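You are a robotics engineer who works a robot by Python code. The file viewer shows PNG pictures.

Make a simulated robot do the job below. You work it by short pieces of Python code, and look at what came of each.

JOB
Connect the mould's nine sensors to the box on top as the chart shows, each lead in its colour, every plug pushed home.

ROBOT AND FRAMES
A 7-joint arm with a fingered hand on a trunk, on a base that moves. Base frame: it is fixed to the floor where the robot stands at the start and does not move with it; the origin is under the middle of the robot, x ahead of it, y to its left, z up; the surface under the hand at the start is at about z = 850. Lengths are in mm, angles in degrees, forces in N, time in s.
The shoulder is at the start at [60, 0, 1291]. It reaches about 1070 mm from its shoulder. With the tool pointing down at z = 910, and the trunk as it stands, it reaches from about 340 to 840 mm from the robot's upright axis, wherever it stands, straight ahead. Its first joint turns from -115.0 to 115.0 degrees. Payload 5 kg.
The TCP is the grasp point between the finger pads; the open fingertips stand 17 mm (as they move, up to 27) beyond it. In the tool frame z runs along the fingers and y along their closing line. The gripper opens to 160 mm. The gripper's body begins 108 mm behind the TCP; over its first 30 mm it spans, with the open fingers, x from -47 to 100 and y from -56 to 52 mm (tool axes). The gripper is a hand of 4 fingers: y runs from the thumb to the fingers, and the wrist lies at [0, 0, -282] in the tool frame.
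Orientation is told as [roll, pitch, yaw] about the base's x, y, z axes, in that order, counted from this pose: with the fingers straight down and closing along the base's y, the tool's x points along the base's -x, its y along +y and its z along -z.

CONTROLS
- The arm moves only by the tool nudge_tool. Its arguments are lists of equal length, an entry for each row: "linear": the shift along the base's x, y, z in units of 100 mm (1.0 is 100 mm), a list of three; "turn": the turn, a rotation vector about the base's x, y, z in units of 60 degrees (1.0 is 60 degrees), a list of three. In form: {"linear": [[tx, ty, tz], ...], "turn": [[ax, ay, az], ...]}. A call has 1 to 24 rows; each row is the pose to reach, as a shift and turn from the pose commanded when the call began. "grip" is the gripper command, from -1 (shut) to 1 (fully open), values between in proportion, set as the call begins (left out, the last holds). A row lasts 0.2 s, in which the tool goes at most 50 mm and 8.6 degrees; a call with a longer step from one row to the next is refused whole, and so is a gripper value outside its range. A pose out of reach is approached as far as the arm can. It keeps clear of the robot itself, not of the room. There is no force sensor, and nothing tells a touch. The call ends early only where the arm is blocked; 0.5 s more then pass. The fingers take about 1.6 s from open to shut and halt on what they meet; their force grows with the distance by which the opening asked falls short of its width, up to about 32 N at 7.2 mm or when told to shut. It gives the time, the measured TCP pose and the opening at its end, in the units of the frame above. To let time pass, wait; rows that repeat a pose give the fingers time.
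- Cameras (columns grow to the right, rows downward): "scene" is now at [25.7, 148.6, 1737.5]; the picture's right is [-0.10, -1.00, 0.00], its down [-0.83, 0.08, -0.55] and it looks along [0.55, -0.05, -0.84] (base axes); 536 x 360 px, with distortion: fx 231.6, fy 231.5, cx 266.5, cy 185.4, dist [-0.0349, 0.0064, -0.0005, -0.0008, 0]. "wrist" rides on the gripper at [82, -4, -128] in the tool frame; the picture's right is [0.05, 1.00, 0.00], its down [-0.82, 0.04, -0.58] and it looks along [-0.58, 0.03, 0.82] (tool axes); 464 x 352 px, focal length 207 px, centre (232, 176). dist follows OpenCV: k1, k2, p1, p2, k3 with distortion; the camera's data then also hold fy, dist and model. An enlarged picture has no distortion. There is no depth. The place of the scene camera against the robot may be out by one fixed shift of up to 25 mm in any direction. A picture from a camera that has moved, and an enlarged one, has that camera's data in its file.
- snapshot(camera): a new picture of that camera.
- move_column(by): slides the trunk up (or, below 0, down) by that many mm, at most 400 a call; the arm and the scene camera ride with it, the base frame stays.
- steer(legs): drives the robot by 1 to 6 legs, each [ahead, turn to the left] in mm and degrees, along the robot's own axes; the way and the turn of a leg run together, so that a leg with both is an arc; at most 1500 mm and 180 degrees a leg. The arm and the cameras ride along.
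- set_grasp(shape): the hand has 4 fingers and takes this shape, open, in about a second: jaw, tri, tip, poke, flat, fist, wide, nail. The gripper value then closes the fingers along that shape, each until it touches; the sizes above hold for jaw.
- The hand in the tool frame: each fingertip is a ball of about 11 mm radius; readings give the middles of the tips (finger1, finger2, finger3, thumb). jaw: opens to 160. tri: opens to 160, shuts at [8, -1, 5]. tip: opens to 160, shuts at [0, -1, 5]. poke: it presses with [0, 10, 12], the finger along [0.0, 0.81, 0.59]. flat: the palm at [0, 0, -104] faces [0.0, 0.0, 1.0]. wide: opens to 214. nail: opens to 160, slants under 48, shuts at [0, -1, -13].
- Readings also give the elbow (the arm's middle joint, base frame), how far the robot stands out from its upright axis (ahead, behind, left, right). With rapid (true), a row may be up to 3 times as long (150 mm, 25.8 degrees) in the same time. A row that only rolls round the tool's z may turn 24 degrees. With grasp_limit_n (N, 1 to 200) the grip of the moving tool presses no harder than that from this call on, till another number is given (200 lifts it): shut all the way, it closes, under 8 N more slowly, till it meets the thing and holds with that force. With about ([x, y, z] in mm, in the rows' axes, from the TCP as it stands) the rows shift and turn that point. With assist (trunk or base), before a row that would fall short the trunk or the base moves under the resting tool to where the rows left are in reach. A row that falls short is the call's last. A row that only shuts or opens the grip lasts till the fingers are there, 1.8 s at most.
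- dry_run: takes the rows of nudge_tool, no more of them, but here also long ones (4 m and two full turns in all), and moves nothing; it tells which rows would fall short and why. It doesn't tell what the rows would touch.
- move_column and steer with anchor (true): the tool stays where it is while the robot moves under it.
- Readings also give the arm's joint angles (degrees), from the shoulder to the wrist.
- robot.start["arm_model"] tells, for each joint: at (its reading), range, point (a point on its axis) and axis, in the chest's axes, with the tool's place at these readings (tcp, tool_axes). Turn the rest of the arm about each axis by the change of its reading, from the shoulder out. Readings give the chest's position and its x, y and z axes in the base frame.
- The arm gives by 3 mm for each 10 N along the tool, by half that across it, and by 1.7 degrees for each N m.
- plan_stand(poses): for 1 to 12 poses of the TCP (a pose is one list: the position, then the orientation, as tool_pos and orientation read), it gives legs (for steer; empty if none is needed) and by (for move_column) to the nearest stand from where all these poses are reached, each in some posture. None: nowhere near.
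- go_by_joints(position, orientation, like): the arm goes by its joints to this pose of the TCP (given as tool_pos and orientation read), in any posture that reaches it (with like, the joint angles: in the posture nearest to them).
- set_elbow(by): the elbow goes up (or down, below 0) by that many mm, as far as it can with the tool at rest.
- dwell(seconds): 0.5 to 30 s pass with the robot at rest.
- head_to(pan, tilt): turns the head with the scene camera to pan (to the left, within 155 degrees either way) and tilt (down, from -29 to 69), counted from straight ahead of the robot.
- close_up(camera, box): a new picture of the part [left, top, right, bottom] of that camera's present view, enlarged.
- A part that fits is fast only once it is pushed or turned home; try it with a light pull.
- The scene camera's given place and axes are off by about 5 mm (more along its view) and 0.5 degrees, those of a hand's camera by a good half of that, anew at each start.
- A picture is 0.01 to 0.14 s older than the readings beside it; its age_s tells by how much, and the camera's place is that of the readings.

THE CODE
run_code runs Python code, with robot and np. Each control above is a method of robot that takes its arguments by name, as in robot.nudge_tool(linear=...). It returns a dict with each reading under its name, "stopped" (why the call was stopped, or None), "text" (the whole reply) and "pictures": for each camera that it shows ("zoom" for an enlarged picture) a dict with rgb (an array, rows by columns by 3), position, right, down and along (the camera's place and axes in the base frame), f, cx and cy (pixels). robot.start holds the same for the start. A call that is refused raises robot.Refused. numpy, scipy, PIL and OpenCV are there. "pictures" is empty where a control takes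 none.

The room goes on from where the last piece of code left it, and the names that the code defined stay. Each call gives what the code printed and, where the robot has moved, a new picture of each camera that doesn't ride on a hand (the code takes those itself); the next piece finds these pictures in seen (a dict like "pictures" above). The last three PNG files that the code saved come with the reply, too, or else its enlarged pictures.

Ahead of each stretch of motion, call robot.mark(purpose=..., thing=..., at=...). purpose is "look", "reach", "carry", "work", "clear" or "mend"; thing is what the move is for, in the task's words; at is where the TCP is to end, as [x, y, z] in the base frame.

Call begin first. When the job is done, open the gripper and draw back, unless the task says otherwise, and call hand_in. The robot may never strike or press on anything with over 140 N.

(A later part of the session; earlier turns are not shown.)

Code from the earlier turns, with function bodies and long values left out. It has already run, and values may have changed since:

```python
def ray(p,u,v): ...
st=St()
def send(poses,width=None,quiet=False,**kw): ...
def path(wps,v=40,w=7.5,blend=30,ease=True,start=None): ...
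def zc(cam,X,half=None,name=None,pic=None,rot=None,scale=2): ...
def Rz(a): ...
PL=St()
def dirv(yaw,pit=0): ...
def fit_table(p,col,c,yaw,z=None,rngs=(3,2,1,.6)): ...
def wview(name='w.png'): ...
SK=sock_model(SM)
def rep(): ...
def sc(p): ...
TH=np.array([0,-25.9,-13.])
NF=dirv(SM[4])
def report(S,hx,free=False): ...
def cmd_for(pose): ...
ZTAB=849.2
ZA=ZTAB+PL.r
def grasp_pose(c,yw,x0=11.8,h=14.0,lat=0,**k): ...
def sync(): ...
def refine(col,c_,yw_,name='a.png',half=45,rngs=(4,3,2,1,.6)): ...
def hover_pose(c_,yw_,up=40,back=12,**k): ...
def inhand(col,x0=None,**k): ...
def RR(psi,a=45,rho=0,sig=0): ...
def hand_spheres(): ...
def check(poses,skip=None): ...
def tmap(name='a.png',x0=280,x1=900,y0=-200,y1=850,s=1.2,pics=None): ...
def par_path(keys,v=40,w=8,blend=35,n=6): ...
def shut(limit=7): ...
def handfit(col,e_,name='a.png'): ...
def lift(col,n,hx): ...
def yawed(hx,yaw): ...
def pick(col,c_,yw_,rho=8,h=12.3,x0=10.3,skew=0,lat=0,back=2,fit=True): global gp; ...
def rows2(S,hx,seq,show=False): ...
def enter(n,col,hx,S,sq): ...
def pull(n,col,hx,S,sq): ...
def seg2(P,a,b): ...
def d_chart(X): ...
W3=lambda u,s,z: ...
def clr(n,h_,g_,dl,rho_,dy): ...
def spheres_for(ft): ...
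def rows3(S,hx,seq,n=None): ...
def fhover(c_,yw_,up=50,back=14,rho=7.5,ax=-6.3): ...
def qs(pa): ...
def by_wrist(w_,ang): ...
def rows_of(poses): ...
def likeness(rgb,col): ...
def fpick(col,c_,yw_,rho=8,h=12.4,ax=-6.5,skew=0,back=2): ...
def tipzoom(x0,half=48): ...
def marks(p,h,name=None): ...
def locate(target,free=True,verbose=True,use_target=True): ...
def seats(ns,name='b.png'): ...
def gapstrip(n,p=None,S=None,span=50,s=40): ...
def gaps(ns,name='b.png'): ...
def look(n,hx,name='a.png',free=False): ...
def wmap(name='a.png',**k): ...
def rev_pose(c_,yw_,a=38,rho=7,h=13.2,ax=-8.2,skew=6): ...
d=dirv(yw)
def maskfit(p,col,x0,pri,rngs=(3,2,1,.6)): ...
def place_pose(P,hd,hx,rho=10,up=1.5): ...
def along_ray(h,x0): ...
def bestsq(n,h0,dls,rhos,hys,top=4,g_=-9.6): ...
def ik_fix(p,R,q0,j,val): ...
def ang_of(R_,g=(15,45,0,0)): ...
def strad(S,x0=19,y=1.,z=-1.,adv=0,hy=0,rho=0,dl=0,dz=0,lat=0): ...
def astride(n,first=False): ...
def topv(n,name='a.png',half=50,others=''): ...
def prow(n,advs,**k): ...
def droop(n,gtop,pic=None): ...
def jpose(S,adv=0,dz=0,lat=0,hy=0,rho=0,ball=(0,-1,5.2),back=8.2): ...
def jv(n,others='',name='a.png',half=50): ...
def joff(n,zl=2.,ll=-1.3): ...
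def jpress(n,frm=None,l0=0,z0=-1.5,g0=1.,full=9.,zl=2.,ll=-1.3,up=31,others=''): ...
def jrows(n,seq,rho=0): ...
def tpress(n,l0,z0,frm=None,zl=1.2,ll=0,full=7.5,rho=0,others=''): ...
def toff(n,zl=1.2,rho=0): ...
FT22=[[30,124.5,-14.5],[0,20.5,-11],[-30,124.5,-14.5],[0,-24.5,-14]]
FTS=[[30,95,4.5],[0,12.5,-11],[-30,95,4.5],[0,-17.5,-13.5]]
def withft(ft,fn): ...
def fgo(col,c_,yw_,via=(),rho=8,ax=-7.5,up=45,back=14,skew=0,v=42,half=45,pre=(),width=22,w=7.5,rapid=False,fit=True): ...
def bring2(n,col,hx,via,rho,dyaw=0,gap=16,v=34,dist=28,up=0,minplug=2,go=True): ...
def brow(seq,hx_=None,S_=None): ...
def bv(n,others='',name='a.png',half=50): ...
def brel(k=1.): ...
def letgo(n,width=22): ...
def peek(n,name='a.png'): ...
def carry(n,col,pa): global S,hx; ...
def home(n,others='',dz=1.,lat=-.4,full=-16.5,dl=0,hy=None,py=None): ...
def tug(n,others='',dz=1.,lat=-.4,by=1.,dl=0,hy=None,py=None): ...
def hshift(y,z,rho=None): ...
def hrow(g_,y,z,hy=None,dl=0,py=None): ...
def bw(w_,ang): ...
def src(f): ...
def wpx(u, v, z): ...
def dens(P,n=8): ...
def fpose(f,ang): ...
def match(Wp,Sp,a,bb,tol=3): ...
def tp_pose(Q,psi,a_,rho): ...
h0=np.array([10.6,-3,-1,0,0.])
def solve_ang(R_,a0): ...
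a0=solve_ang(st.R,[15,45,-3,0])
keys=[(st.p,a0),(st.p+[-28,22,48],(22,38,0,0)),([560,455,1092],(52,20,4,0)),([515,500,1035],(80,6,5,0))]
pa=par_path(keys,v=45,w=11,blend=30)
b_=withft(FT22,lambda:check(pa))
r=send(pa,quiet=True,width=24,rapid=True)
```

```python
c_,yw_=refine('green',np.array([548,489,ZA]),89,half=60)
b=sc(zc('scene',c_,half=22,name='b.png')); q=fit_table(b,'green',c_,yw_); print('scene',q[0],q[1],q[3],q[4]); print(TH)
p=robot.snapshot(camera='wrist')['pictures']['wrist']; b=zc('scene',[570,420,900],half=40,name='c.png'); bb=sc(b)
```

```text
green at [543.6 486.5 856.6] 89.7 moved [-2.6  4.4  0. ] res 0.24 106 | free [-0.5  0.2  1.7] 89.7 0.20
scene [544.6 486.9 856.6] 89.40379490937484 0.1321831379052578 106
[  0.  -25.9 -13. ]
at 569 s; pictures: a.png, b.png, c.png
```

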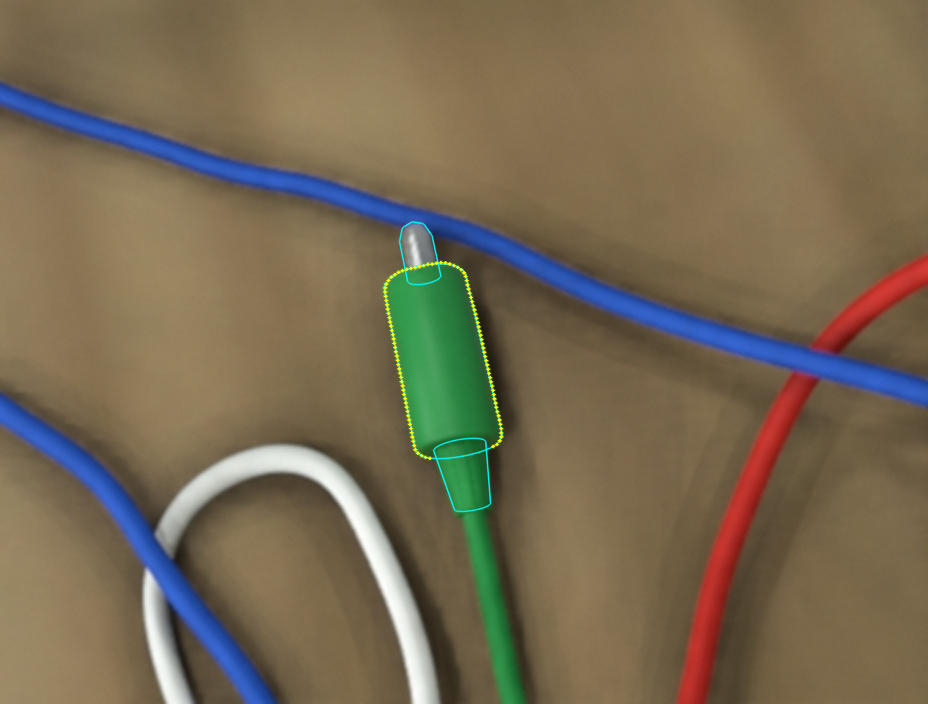

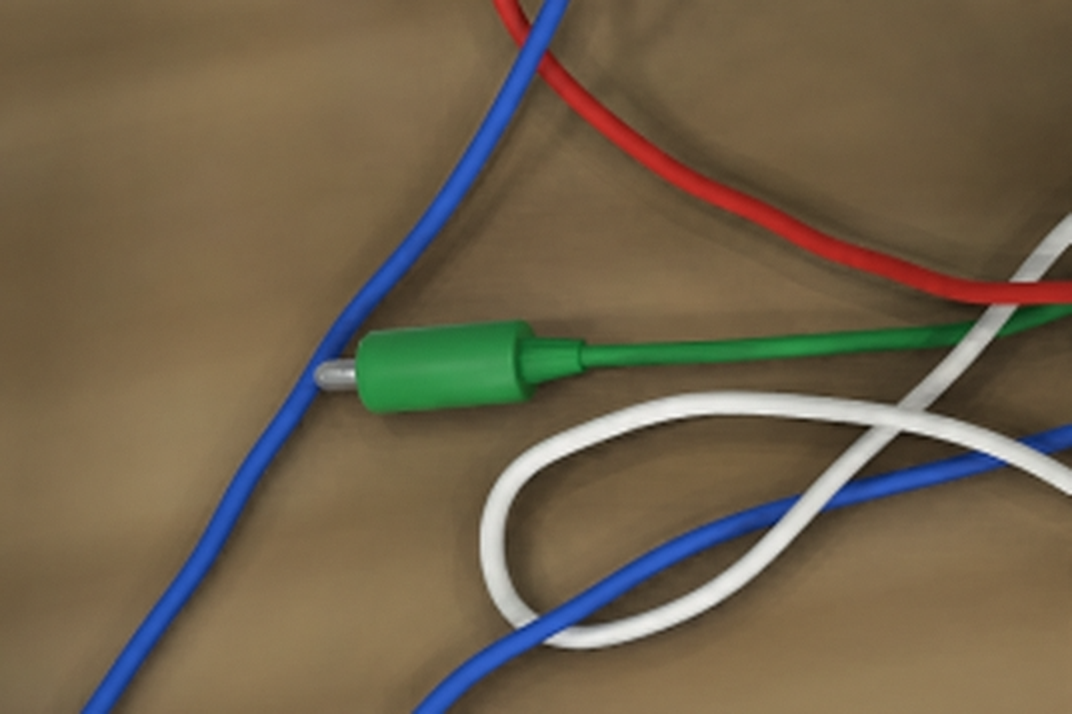

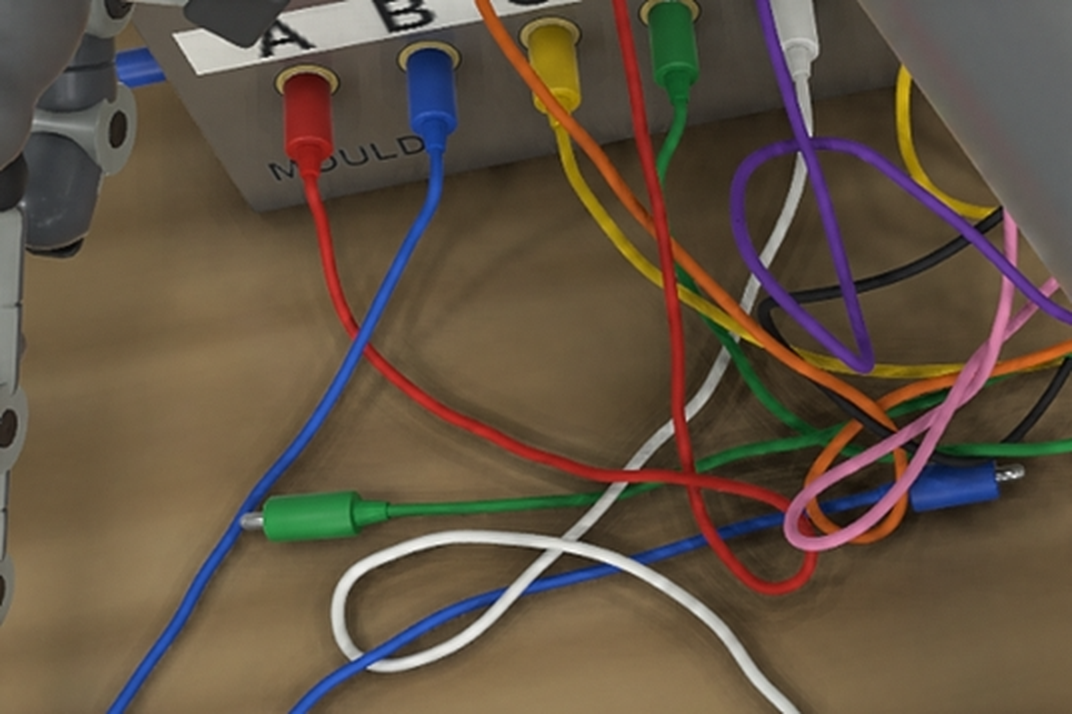

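```python
cG=np.array([544.,486.8,ZA]); 
def vpose(c_,hd,rho=4,h=14.2,a=0,N=(0,-3.0,2.0)):
    R_=RR(hd,a,rho,0); p=np.r_[c_[:2],0]-R_@np.array(N); p[2]=ZTAB+h-(R_@TH)[2]; return p,R_
g=vpose(cG+dirv(89.5)*1.,105); gq=cmd_for(g)
pa=path([(gq[0]+[-14,8,85],gq[1]),(gq[0]+[-1,0,28],gq[1])],v=32,w=7.5,blend=25); b_=withft(FT22,lambda:check(pa+[gq])); print(qs(pa+[gq]).round(0)[[0,-2,-1]]); assert b_['ok']
r=send(pa,quiet=True,width=25); print(r['width'],r['fingertips'],r['joint angles']); sync(); wview()
c_,yw_=refine('green',cG,89.5,half=50)
```

```text
clearance {'table': (3.5, 'th', 7), 'mould': (43.1, 'th', 7), 'chart': (499.0, 'arm', 7), 'plugs': (19.8, 'th', 7)} rows 8 | every row is in reach
[[ -32.   53.   22.   74.  -30.   63. -138.]
 [ -34.   71.   20.   61.  -39.   64. -158.]
 [ -35.   75.   20.   58.  -39.   63. -157.]]
24.5 [[30.6, 122.9, -14.2], [0.1, 22.3, -10.3], [-30.6, 123.8, -14.5], [0.0, -25.6, -13.8]] [-33.9, 71.2, 20.8, 60.9, -39.3, 64.4, -157.4]
green at [545.  487.6 856.6] 89.8 moved [ 0.8 -1.   0. ] res 0.73 104 | free [-1.6 -0.5  2.4] 89.9 0.19
at 571 s; pictures: scene, w.png, a.png
```

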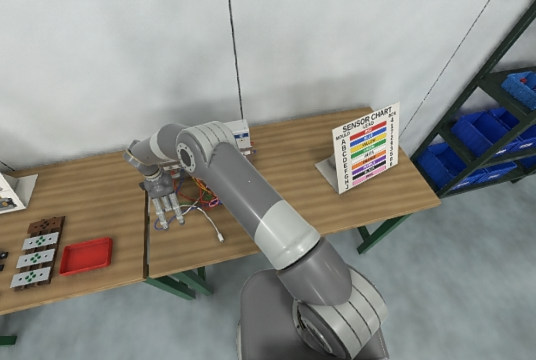

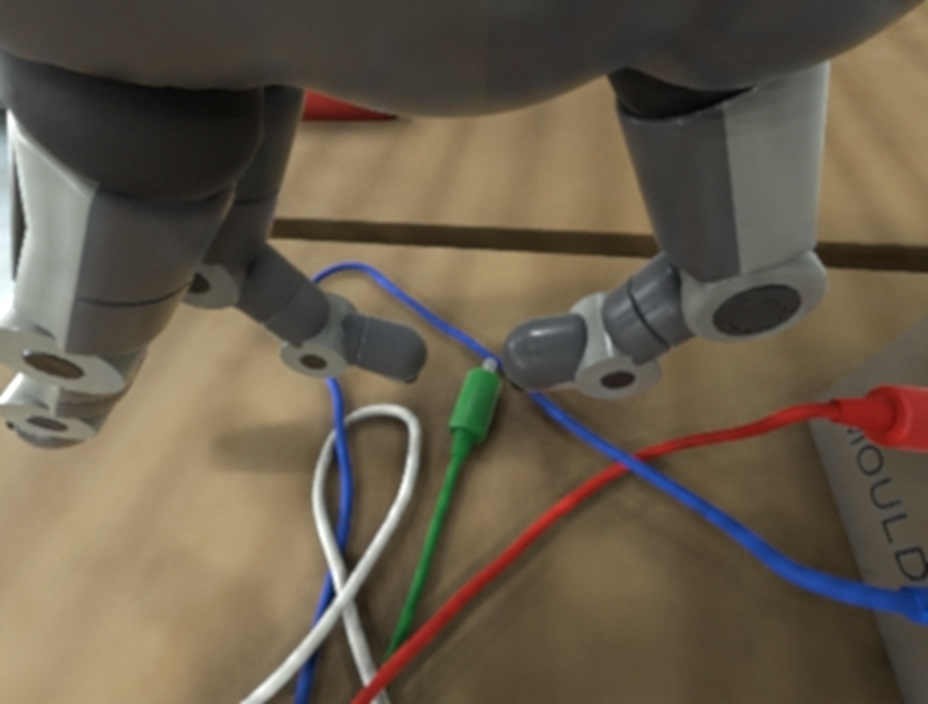

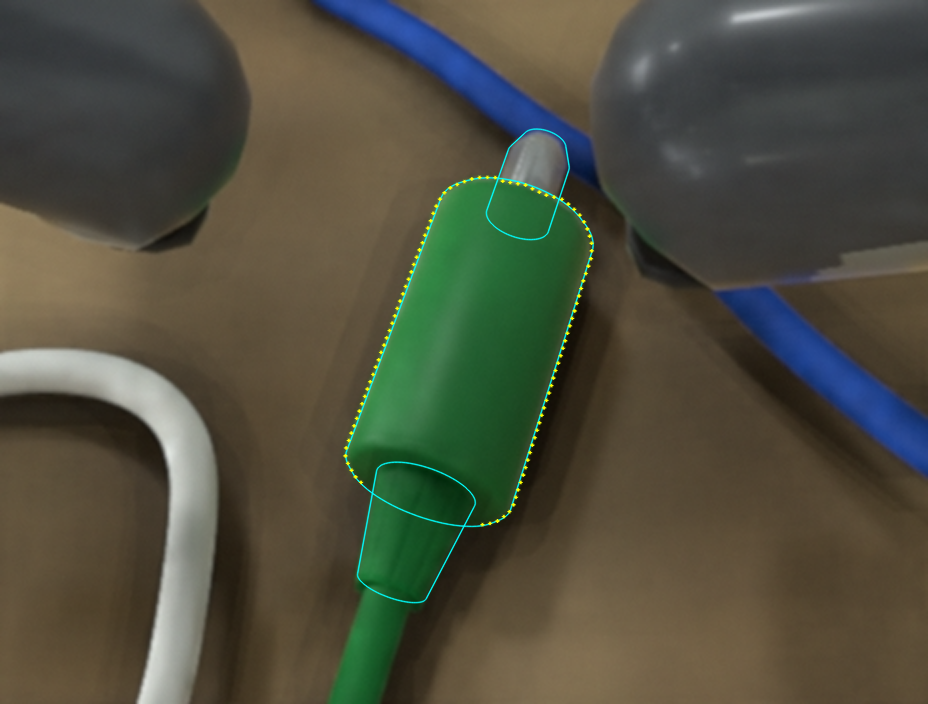

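```python
g=vpose(np.array([545.2,486.,ZA]),105,h=14.6); gp,R=cmd_for(g)
send([(gp+[0,0,15],R),(gp+[0,0,5],R),(gp+[0,0,1],R),(gp,R)],quiet=True); rep()
send([(gp,R),(gp+[0,0,-.4],R),(gp+[0,0,-.6],R)],width=0,grasp_limit_n=6,quiet=True); rep(); print('w',st.last['width'])
z=zc('wrist',st.p,half=55,name='a.png')
```

```text
off [-0.6  0.8  0.7] rot [0.2, -0.03, -0.02]
tips [[-279.5, 104.3, 27.6], [-204.3, 31.6, 16.5], [-226.5, 134.8, 28.0], [-180.9, -10.3, 16.5]]
off [-0.3  0.5  1.4] rot [0.17, -0.07, -0.09]
tips [[-269.3, 88.6, 13.1], [-198.9, 22.5, 17.0], [-218.3, 118.2, 13.2], [-185.1, -4.3, 17.6]]
w 7.1
at 574 s; pictures: scene, a.png
```

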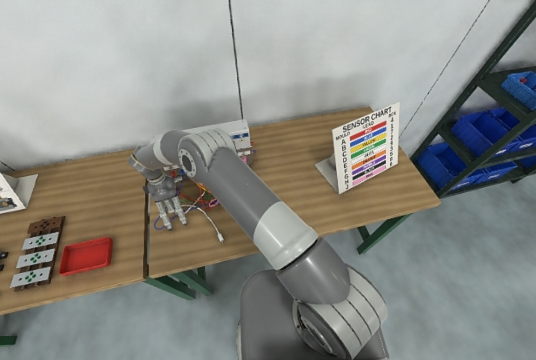

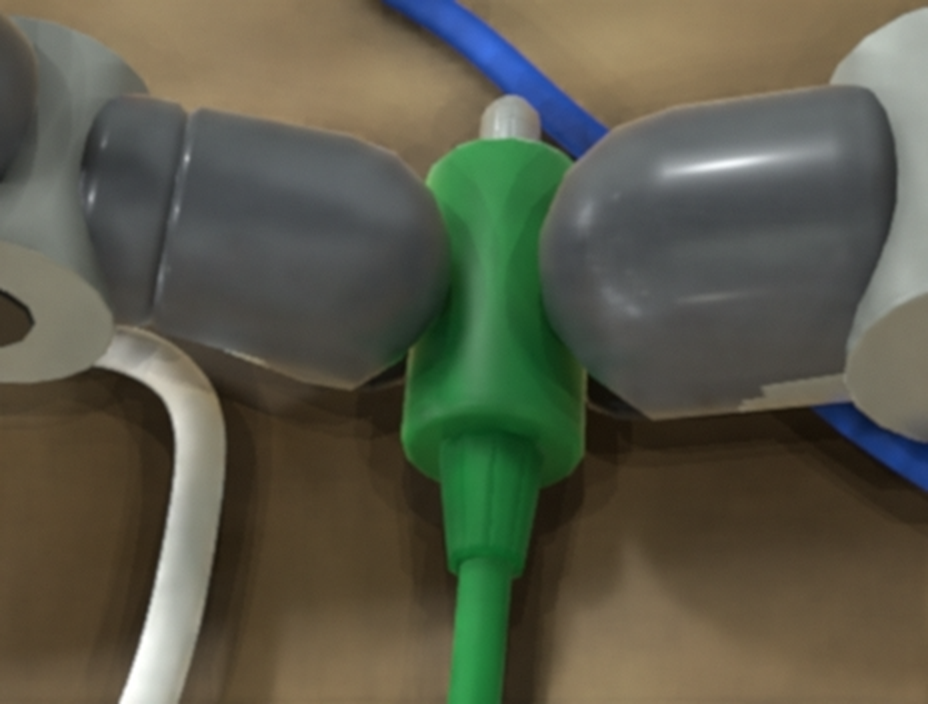

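```python
gd=cmd_for(vpose(np.array([446,620,ZA]),98,h=16.5))
robot.mark(purpose='carry',thing='green plug, out to free table for a slanted grip',at=list(map(float,gd[0])))
pre=[(gp+[0,0,7],R),(gp+[0,0,15],R),(gp+[-2,2,24],R)]
pa=pre+path([(gp+[-25,40,45],R),(gd[0]+[3,0,28],gd[1])],v=26,blend=20,start=pre[-1]); b_=check(pa+[gd]); print(qs(pa+[gd]).round(0)[[0,-2,-1]]); assert b_['ok']
r=send(pa,quiet=True,width=0,grasp_limit_n=14); print(r['width'],r['fingertips']); sync(); wview(); tmap('c.png',280,860,-220,760,1.1)
```

```text
clearance {'table': (3.2, 'f1', 11), 'mould': (47.1, 'th', 1), 'chart': (498.0, 'arm', 0), 'plugs': (20.3, 'th', 1)} rows 12 | every row is in reach
[[ -34.   74.   20.   59.  -39.   63. -157.]
 [ -50.   79.   20.   43.  -39.   74. -145.]
 [ -50.   82.   20.   41.  -39.   72. -145.]]
5.5 [[30.6, 94.6, 3.2], [0.0, 12.1, -11.4], [-28.8, 95.9, 3.8], [0.9, -17.9, -14.2]]
at 577 s; pictures: scene, w.png, c.png
```

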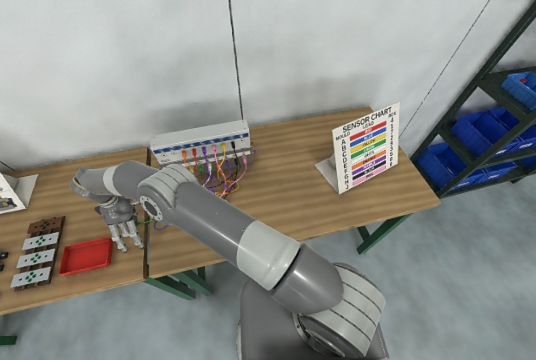

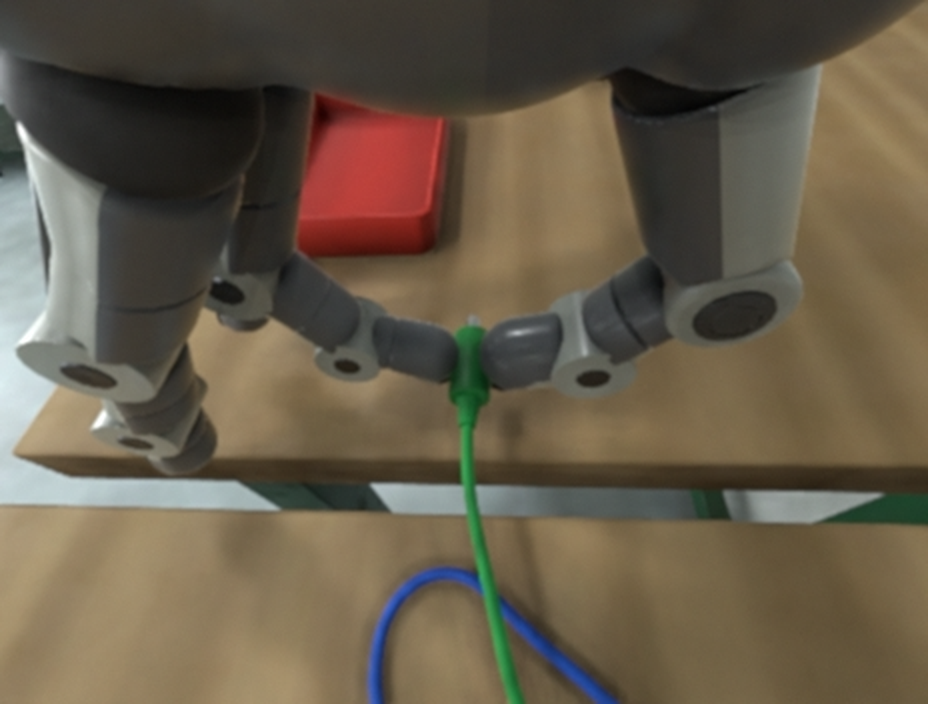

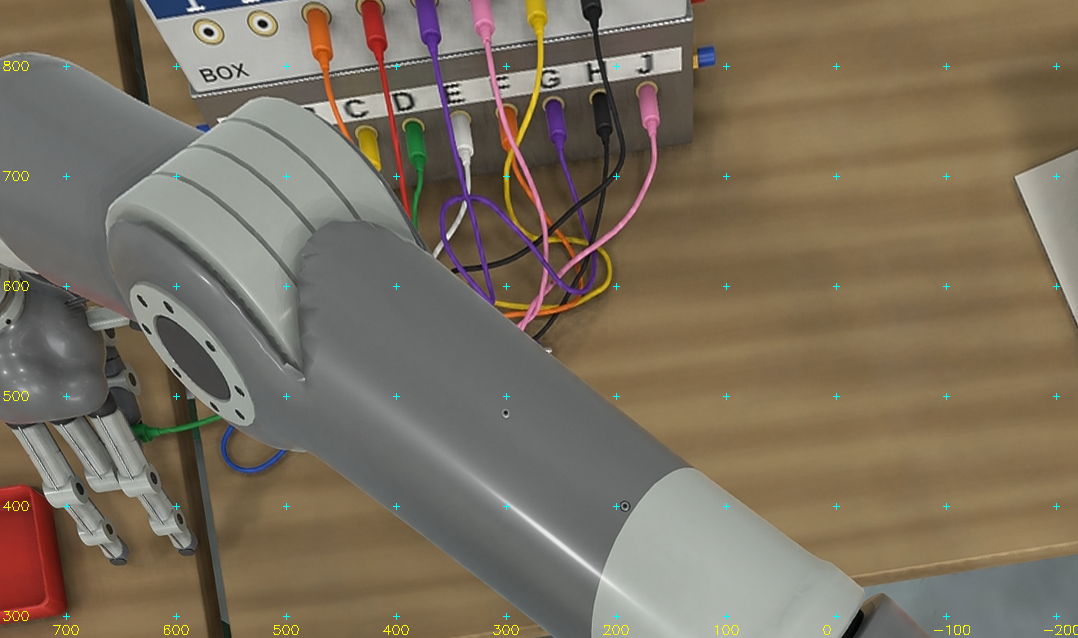

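```python
cD=np.array([447,619,ZA]); gd=cmd_for(vpose(cD,99,rho=8,h=16.2))
r=send([(gd[0]+[1,0,15],cmd_for(vpose(cD,99,rho=7))[1]),(gd[0]+[0,0,4],gd[1]),gd],quiet=True)
r=send([gd,gd],width=24,quiet=True); print(r['width'])
hp_=cmd_for(hover_pose(cD,100+4,up=22,back=8,x0=10.5,gam=0,rho=8))
robot.mark(purpose='reach',thing='green plug',at=list(map(float,hp_[0]-[0,0,22])))
pre=[(gd[0]+[0,0,8],gd[1])]; pa=pre+path([(gd[0]+[0,-1,22],cmd_for(vpose(cD,100,rho=8,a=12))[1]),hp_],v=20,w=7.5,blend=10,start=pre[0]); b_=withft(FT22,lambda:check(pa)); assert b_['ok']
r=send(pa,quiet=True); sync(); print(r['width'],r['joint angles'],r['elbow']); wview()
c_,yw_=refine('green',cD,100,half=50)
```

```text
23.6
clearance {'table': (9.1, 'th', 0), 'mould': (104.5, 'arm', 7), 'chart': (345.6, 'arm', 7), 'plugs': (80.3, 'arm', 7)} rows 8 | every row is in reach
24.0 [-9.4, 85.5, 53.0, 78.2, -24.7, 29.0, -164.5] [435.7, 93.4, 1290.2]
green at [450.2 619.  856.6] 119.2 moved [-0.6 -3.2  0. ] res 0.48 98 | free [ 3.3  0.3 -1. ] 119.9 0.21
at 582 s; pictures: scene, w.png, a.png
```

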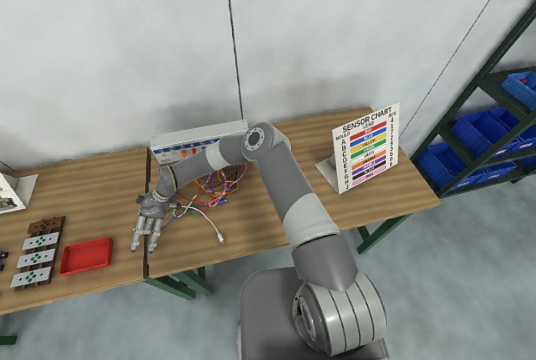

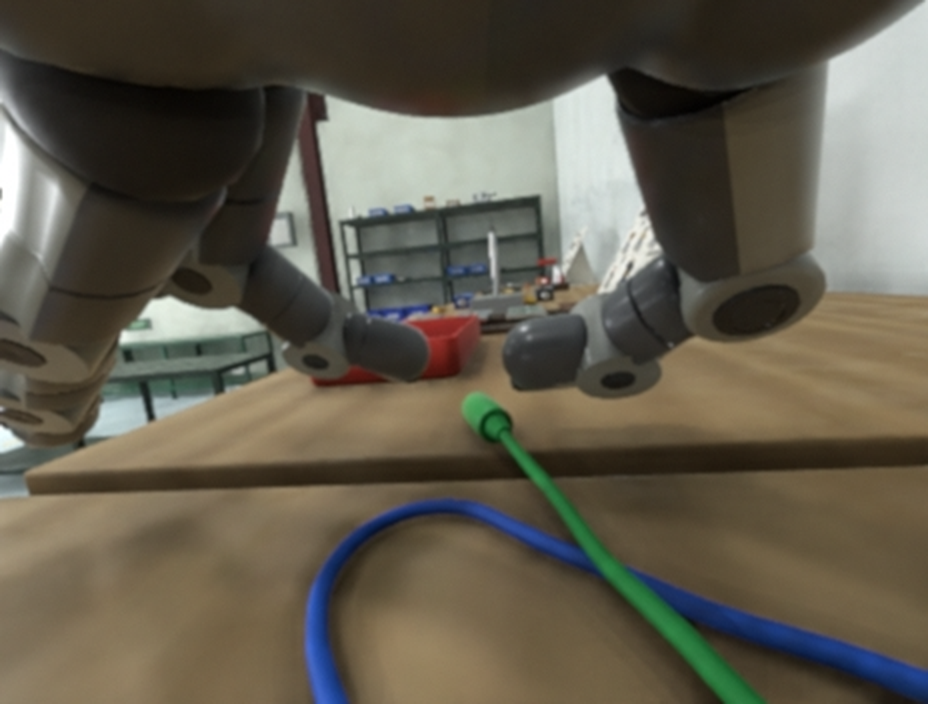

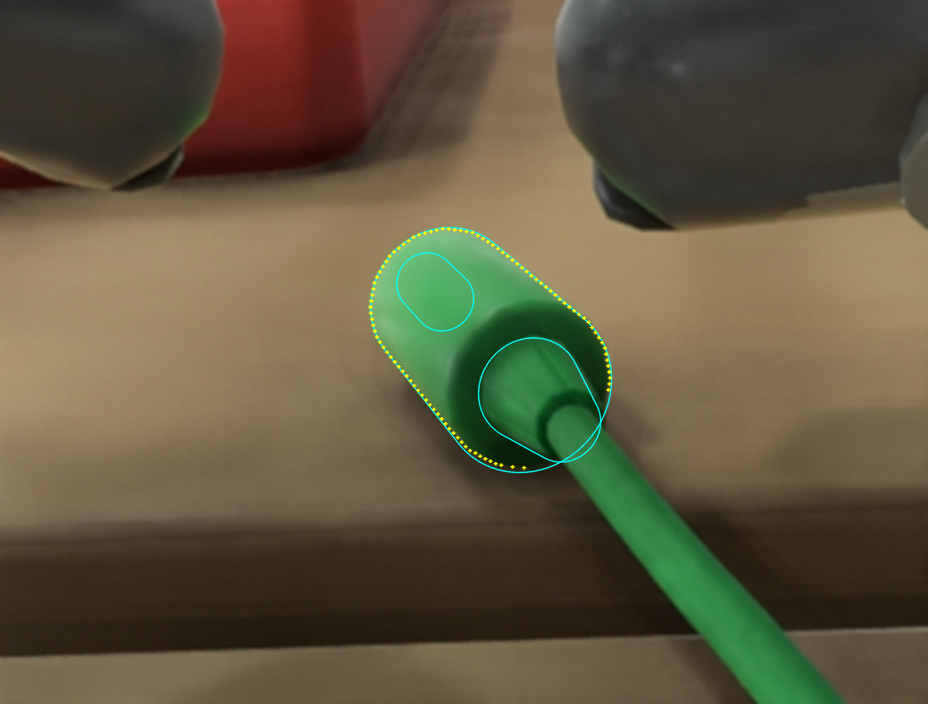

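```python
print([j['range'] for j in robot.start['arm_model']['joints']] if 'joints' in robot.start['arm_model'] else robot.start['arm_model'].keys())
cc=c_+dirv(yw_)*1.6
for hd in (112,116,120,123):
    g=cmd_for(grasp_pose(cc,hd,x0=10.3,h=12.3,gam=0,rho=8)); pa=path([(g[0]+[0,0,13],g[1]),g],v=18,w=6); print(hd,qs(pa)[-1].round(0)); withft(FT22,lambda:check(pa))
b=sc(zc('scene',c_,half=22,name='b.png'))
```

```text
dict_keys(['at', 'range', 'point', 'axis', 'slides', 'tcp', 'tool_axes'])
112 [ -11.   94.   59.   67.  -36.   43. -172.]
clearance {'table': (0.5, 'th', 3), 'mould': (74.2, 'arm', 3), 'chart': (334.3, 'arm', 3), 'plugs': (51.3, 'arm', 3)} rows 4 | every row is in reach
116 [ -11.   99.   67.   62.  -51.   52. -172.]
clearance {'table': (0.5, 'th', 3), 'mould': (60.5, 'arm', 3), 'chart': (326.2, 'arm', 3), 'plugs': (42.2, 'arm', 3)} rows 4 | every row is in reach
120 [ -11.  106.   79.   57.  -68.   64. -172.]
clearance {'table': (0.5, 'th', 4), 'mould': (47.2, 'arm', 4), 'chart': (326.7, 'arm', 4), 'plugs': (35.4, 'arm', 4)} rows 5 | would fall short: row 5 (row 5: joint 7 at its end (1 is at the shoulder); short by 5.0 mm and 0.0 degrees; another posture of the arm reaches the last pose; with assist the robot looks for a place from which the rows are in reach)
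123 [ -13.  110.   87.   53.  -77.   72. -172.]
clearance {'table': (0.5, 'th', 4), 'mould': (37.5, 'arm', 4), 'chart': (329.6, 'arm', 2), 'plugs': (32.1, 'arm', 4)} rows 5 | would fall short: row 4, 5 (row 4: the arm would meet the robot's body; short by 4.0 mm and 3.0 degrees; another posture of the arm reaches the last pose; with assist the robot looks for a place from which the rows are in reach)
at 582 s; pictures: scene, b.png
```

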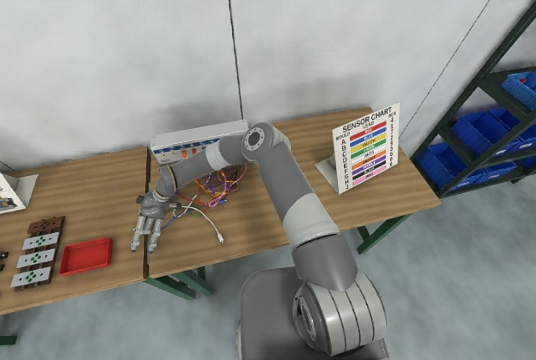

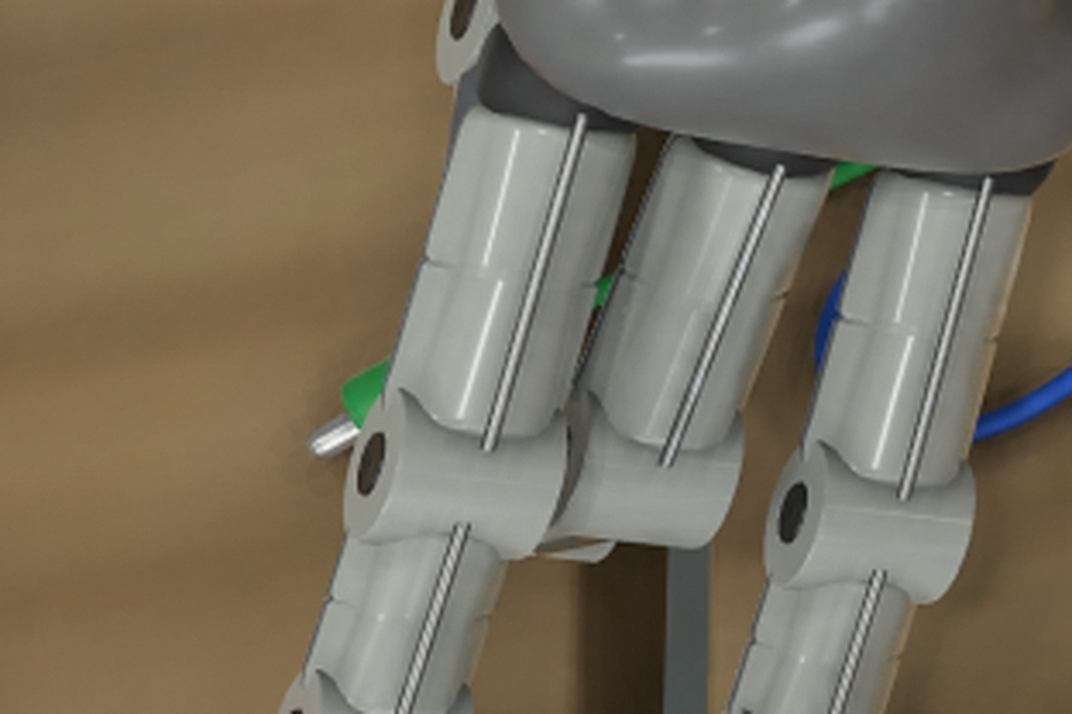

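```python
o,d_=ray(b,309/2,451/2); tipw=o+d_*(ZA-o[2])/d_[2]; cs=tipw-dirv(yw_)*(PL.L/2+PL.pin); print(cs,(cs-c_)@Rz(yw_))
HS_,HN_=withft(FTS,hand_spheres)
for rho_ in (-14,-18,-22,-26):
    print(rho_,[list(clr('2',yawed(h0,py),-10,0,rho_,dy).values())[:5] for py,dy in ((3,0),(3,3),(0,0),(0,3))])
along=np.clip(((cs-c_)@Rz(yw_))[0],0,3.3); cc=c_+dirv(yw_)*(.5*along+.8)
hx=pick('green',cc,yw_,rho=8,h=12.0,x0=10.0,skew=-6.5); print(hx,st.last['width'])
```

```text
[450.2 619.  856.6] [-0.  0.  0.]
-14 [[63.1, 39.8, 101.9, 8.7, 6.7], [63.0, 37.9, 101.8, 7.3, 6.4], [63.6, 39.4, 102.3, 7.7, 8.0], [63.7, 37.5, 102.1, 6.4, 7.9]]
-18 [[56.2, 40.0, 95.7, 10.7, 6.1], [56.2, 38.1, 95.6, 9.5, 5.9], [56.8, 39.6, 96.0, 9.8, 7.4], [57.1, 37.8, 95.9, 8.7, 7.3]]
-22 [[49.2, 40.1, 89.3, 12.8, 5.0], [49.5, 38.3, 89.3, 11.6, 4.8], [49.9, 39.8, 89.6, 12.0, 6.3], [50.6, 37.9, 89.5, 11.0, 6.3]]
-26 [[42.2, 40.2, 82.8, 14.6, 3.5], [42.8, 38.4, 82.8, 13.4, 3.3], [43.1, 39.8, 83.0, 14.0, 4.7], [44.1, 38.1, 83.0, 12.9, 4.7]]
clearance {'table': (-0.0, 'th', 4), 'mould': (70.7, 'arm', 1), 'chart': (331.2, 'arm', 4), 'plugs': (49.0, 'arm', 4)} rows 5 | every row is in reach
off [ 0.2 -0.5  3.4] rot [-0.04, 0.12, -0.02]
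tips [[-27.4, 131.9, 16.1], [-15.6, 27.2, 21.2], [14.5, 121.3, 57.9], [-22.6, -21.2, 15.7]]
before closing: expected [10.5 -3.6 -0.9  6.6 -0.8] seen [13.4 -4.1 -0.1  7.4 -0.9] 0.29 100
off [-0.7 -0.3  2.9] rot [-0.14, 0.13, -0.04]
tips [[-26.6, 132.2, 14.6], [-14.2, 17.7, 16.7], [15.3, 121.6, 56.4], [-19.8, -12.8, 14.5]]
w 5.6
in hand [14.28, -1.79, -0.09, 5.35, 0.08] sd [0.41, 0.03, 0.08, 0.16, 0.13] res 0.21 42 18 38
[14.3 -1.8 -0.1  5.3  0.1] 5.6
at 584 s; pictures: scene, a.png, b.png, c.png
```

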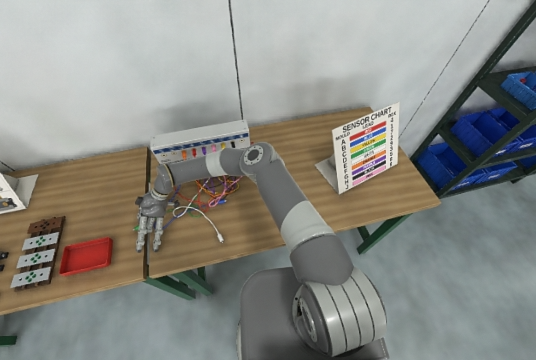

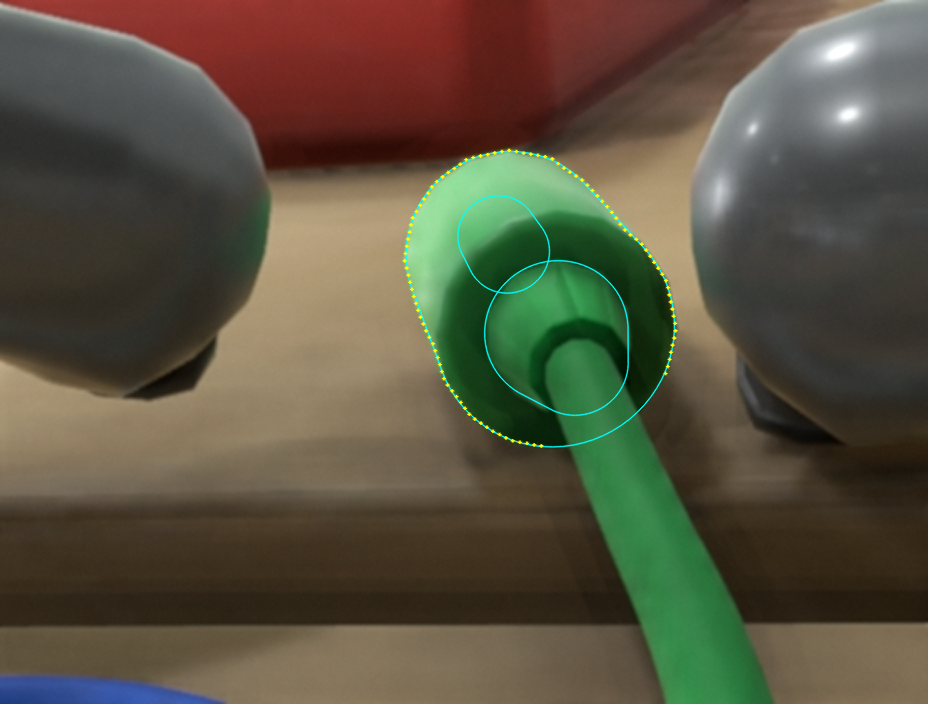

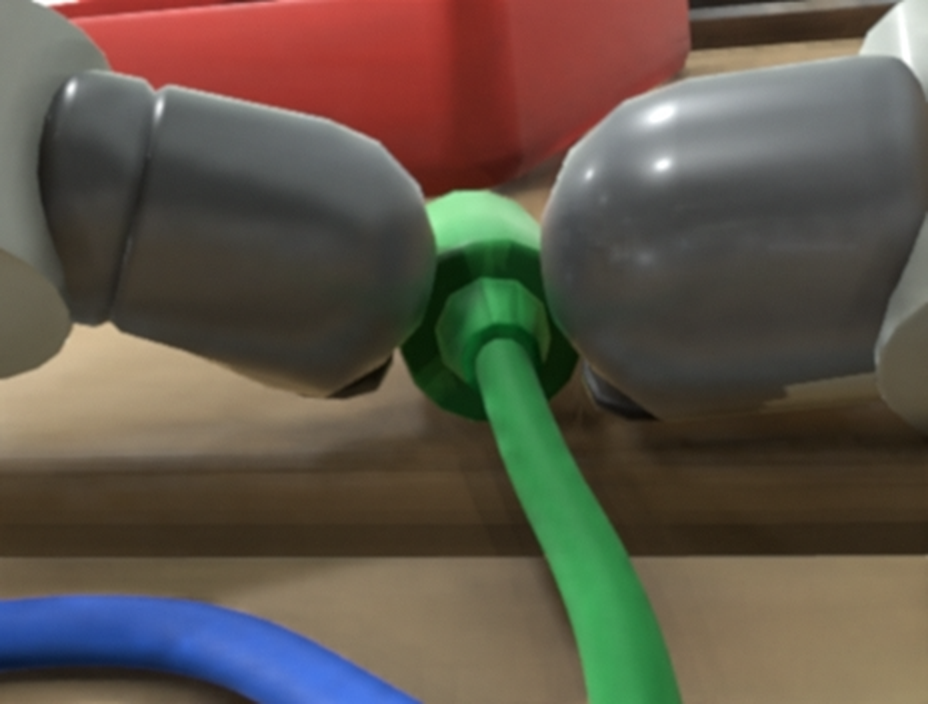

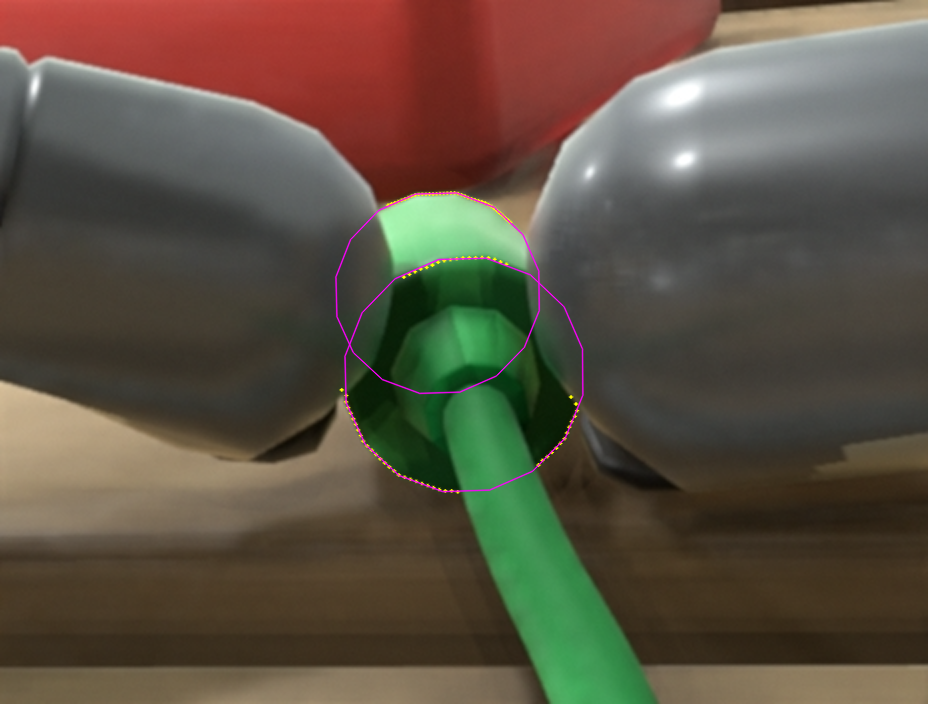

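```python
robot.mark(purpose='mend',thing='green plug, pinch too far back',at=list(map(float,gp+d*3)))
r=send([(gp+[0,0,.5],R),(gp+[0,0,1.5],R)],width=21,quiet=True); print(r['width'])
gp=gp+d*3.0
r=send([(gp+[0,0,1.5],R),(gp,R)],quiet=True)
x=handfit('green',np.array([10.5,-3,-.3,6,0.]))
shut(7); hx=inhand('green',[11.5,-2.5,-.3,4,0.],name='c.png')
```

```text
17.0
before closing: expected [10.5 -3.  -0.3  6.   0. ] seen [ 9.1 -4.2 -0.1  6.7 -0.3] 0.27 100
off [-0.6  1.3  3.2] rot [0.74, 0.23, -0.01]
tips [[-18.0, 125.7, 10.1], [-12.7, 17.9, 18.0], [27.0, 103.2, 45.2], [-18.2, -11.2, 16.0]]
w 6.1
in hand [11.31, -2.37, -0.29, 5.38, 0.37] sd [0.4, 0.05, 0.09, 0.24, 0.13] res 0.16 43 14 27
at 588 s; pictures: scene, a.png, b.png, c.png
```

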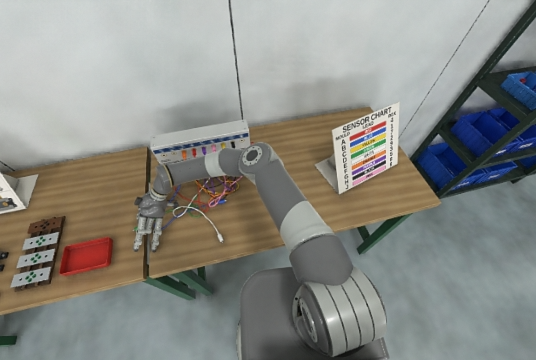

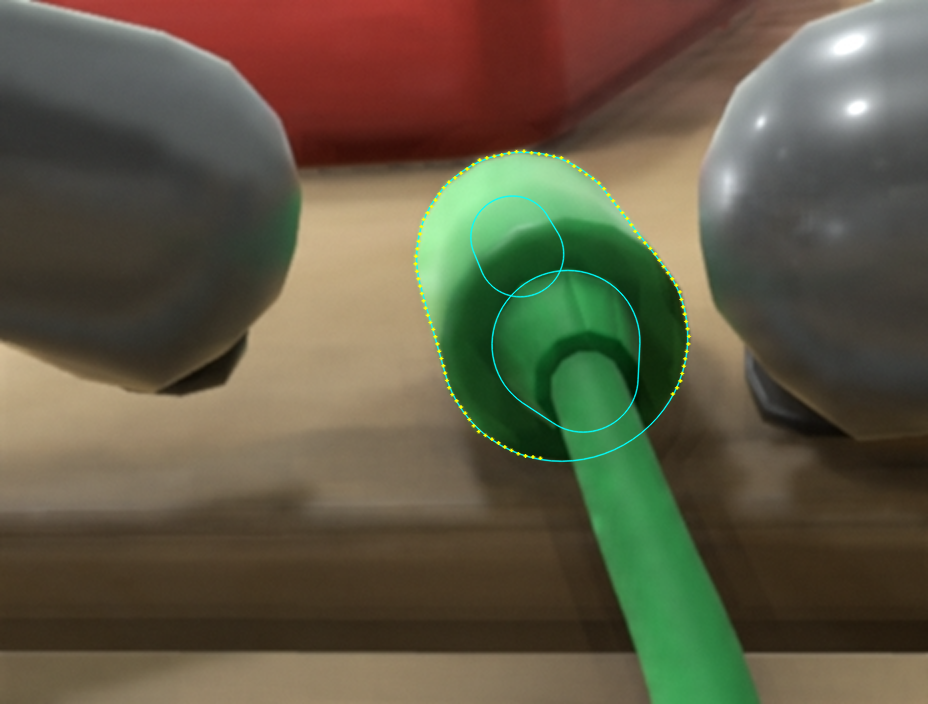

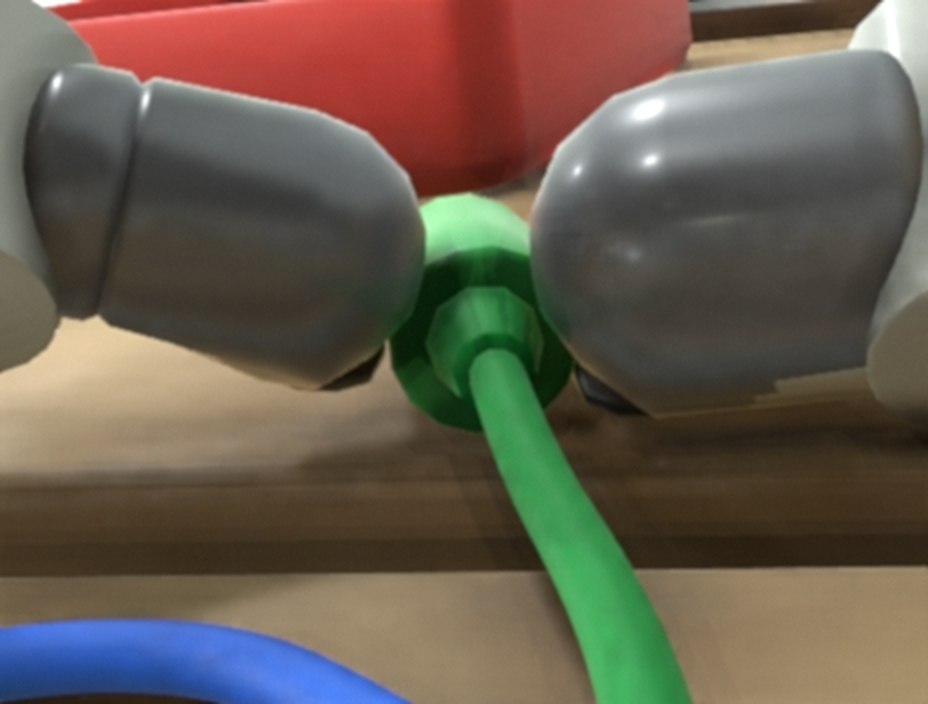

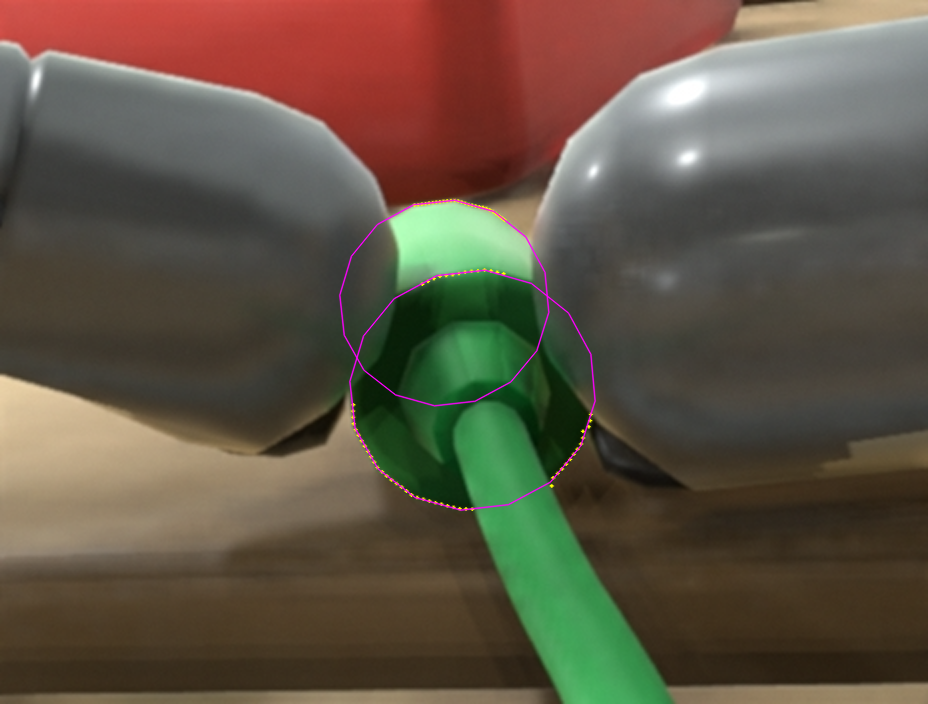

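```python
hx=lift('green','2',hx); assert hx[0]<13.3 and abs(hx[3])<9
hx=along_ray(hx,hx[0]-1.7); RHO=-17
via=[([470,600,975],RR(98,45,6,0)),([535,520,1055],RR(55,45,-4,0)),([575,450,1058],RR(14,45,-15,0))]
pa=bring2('2','green',hx,via,RHO,dyaw=1,dist=22,up=14,go=False); print(qs(pa).round(0)[::3])
robot.mark(purpose='carry',thing='green plug to box socket 2',at=list(map(float,pa[-1][0])))
r=send(pa,quiet=True); print('w',r['width'],r['fingertips'],r['joint angles'])
h2=inhand('green',hx); S=locate('2'); report(S,along_ray(h2,h2[0]-1.5),True); sync(); wview()
```

```text
w 4.6 [[29.7, 96.9, 4.1], [0.1, 12.0, -11.0], [-30.1, 97.0, 4.6], [-0.1, -17.5, -14.3]]
in hand [11.58, -2.3, -0.51, 4.91, 0.61] sd [0.41, 0.05, 0.09, 0.25, 0.14] res 0.11 44 13 27
clearance {'table': (18.0, 'f1', 0), 'mould': (13.7, 'f3', 17), 'chart': (324.6, 'arm', 1), 'plugs': (23.5, 'th', 17)} rows 18 | every row is in reach
[-95.  83. -72.  89.  43.  34. -81.]
[[  -9.   91.   63.   71.  -43.   42. -163.]
 [  -4.   74.   57.   90.  -40.   21. -135.]
 [ -17.   50.   33.  105.  -24.   -6. -103.]
 [ -47.   38.    1.  111.    7.  -16.  -96.]
 [ -83.   46.  -38.  109.   40.   -5. -100.]
 [-100.   75.  -69.   98.   45.   27.  -87.]]
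w 3.0 [[29.6, 93.0, 5.2], [0.1, 12.0, -11.0], [-29.8, 94.0, 5.0], [0.1, -18.1, -13.4]] [-94.8, 81.3, -70.8, 89.0, 39.4, 33.1, -78.8]
in hand [10.03, -2.97, -1.32, 4.24, 2.73] sd [0.36, 0.05, 0.08, 0.23, 0.13] res 0.15 45 17 29
socket 2 shift [0.43, -1.28, 0.99, 0.21, 0.06, 0.17] sd [0.1, 0.04, 0.04] {'A': (48, [-1.0, 1.3]), '1': (8, [-1.1, 1.3]), 'B': (47, [-0.9, 1.2]), '2': (13, [-1.2, 1.1]), 'C': (39, [-0.7, 1.1]), 'D': (49, [-0.6, 1.1]), '4': (22, [-1.0, 0.9]), 'E': (47, [-0.4, 1.0]), '5': (46, [-0.8, 0.7]), 'F': (49, [-0.1, 0.9]), '6': (32, [-0.5, 0.5]), 'G': (47, [0.1, 0.9]), '7': (25, [-0.2, 0.3]), 'H': (42, [0.4, 0.8]), '8': (22, [0.1, 0.2]), 'J': (30, [0.9, 0.9])}
tip-socket (in,left,up) [-17.1  -0.    1.1] yaw 1.0 pitch 2.2 give [-0.5  0.4  0.8] [-0.18, -0.01, 0.02] w 3.0
at 593 s; pictures: scene, a.png, w.png
```

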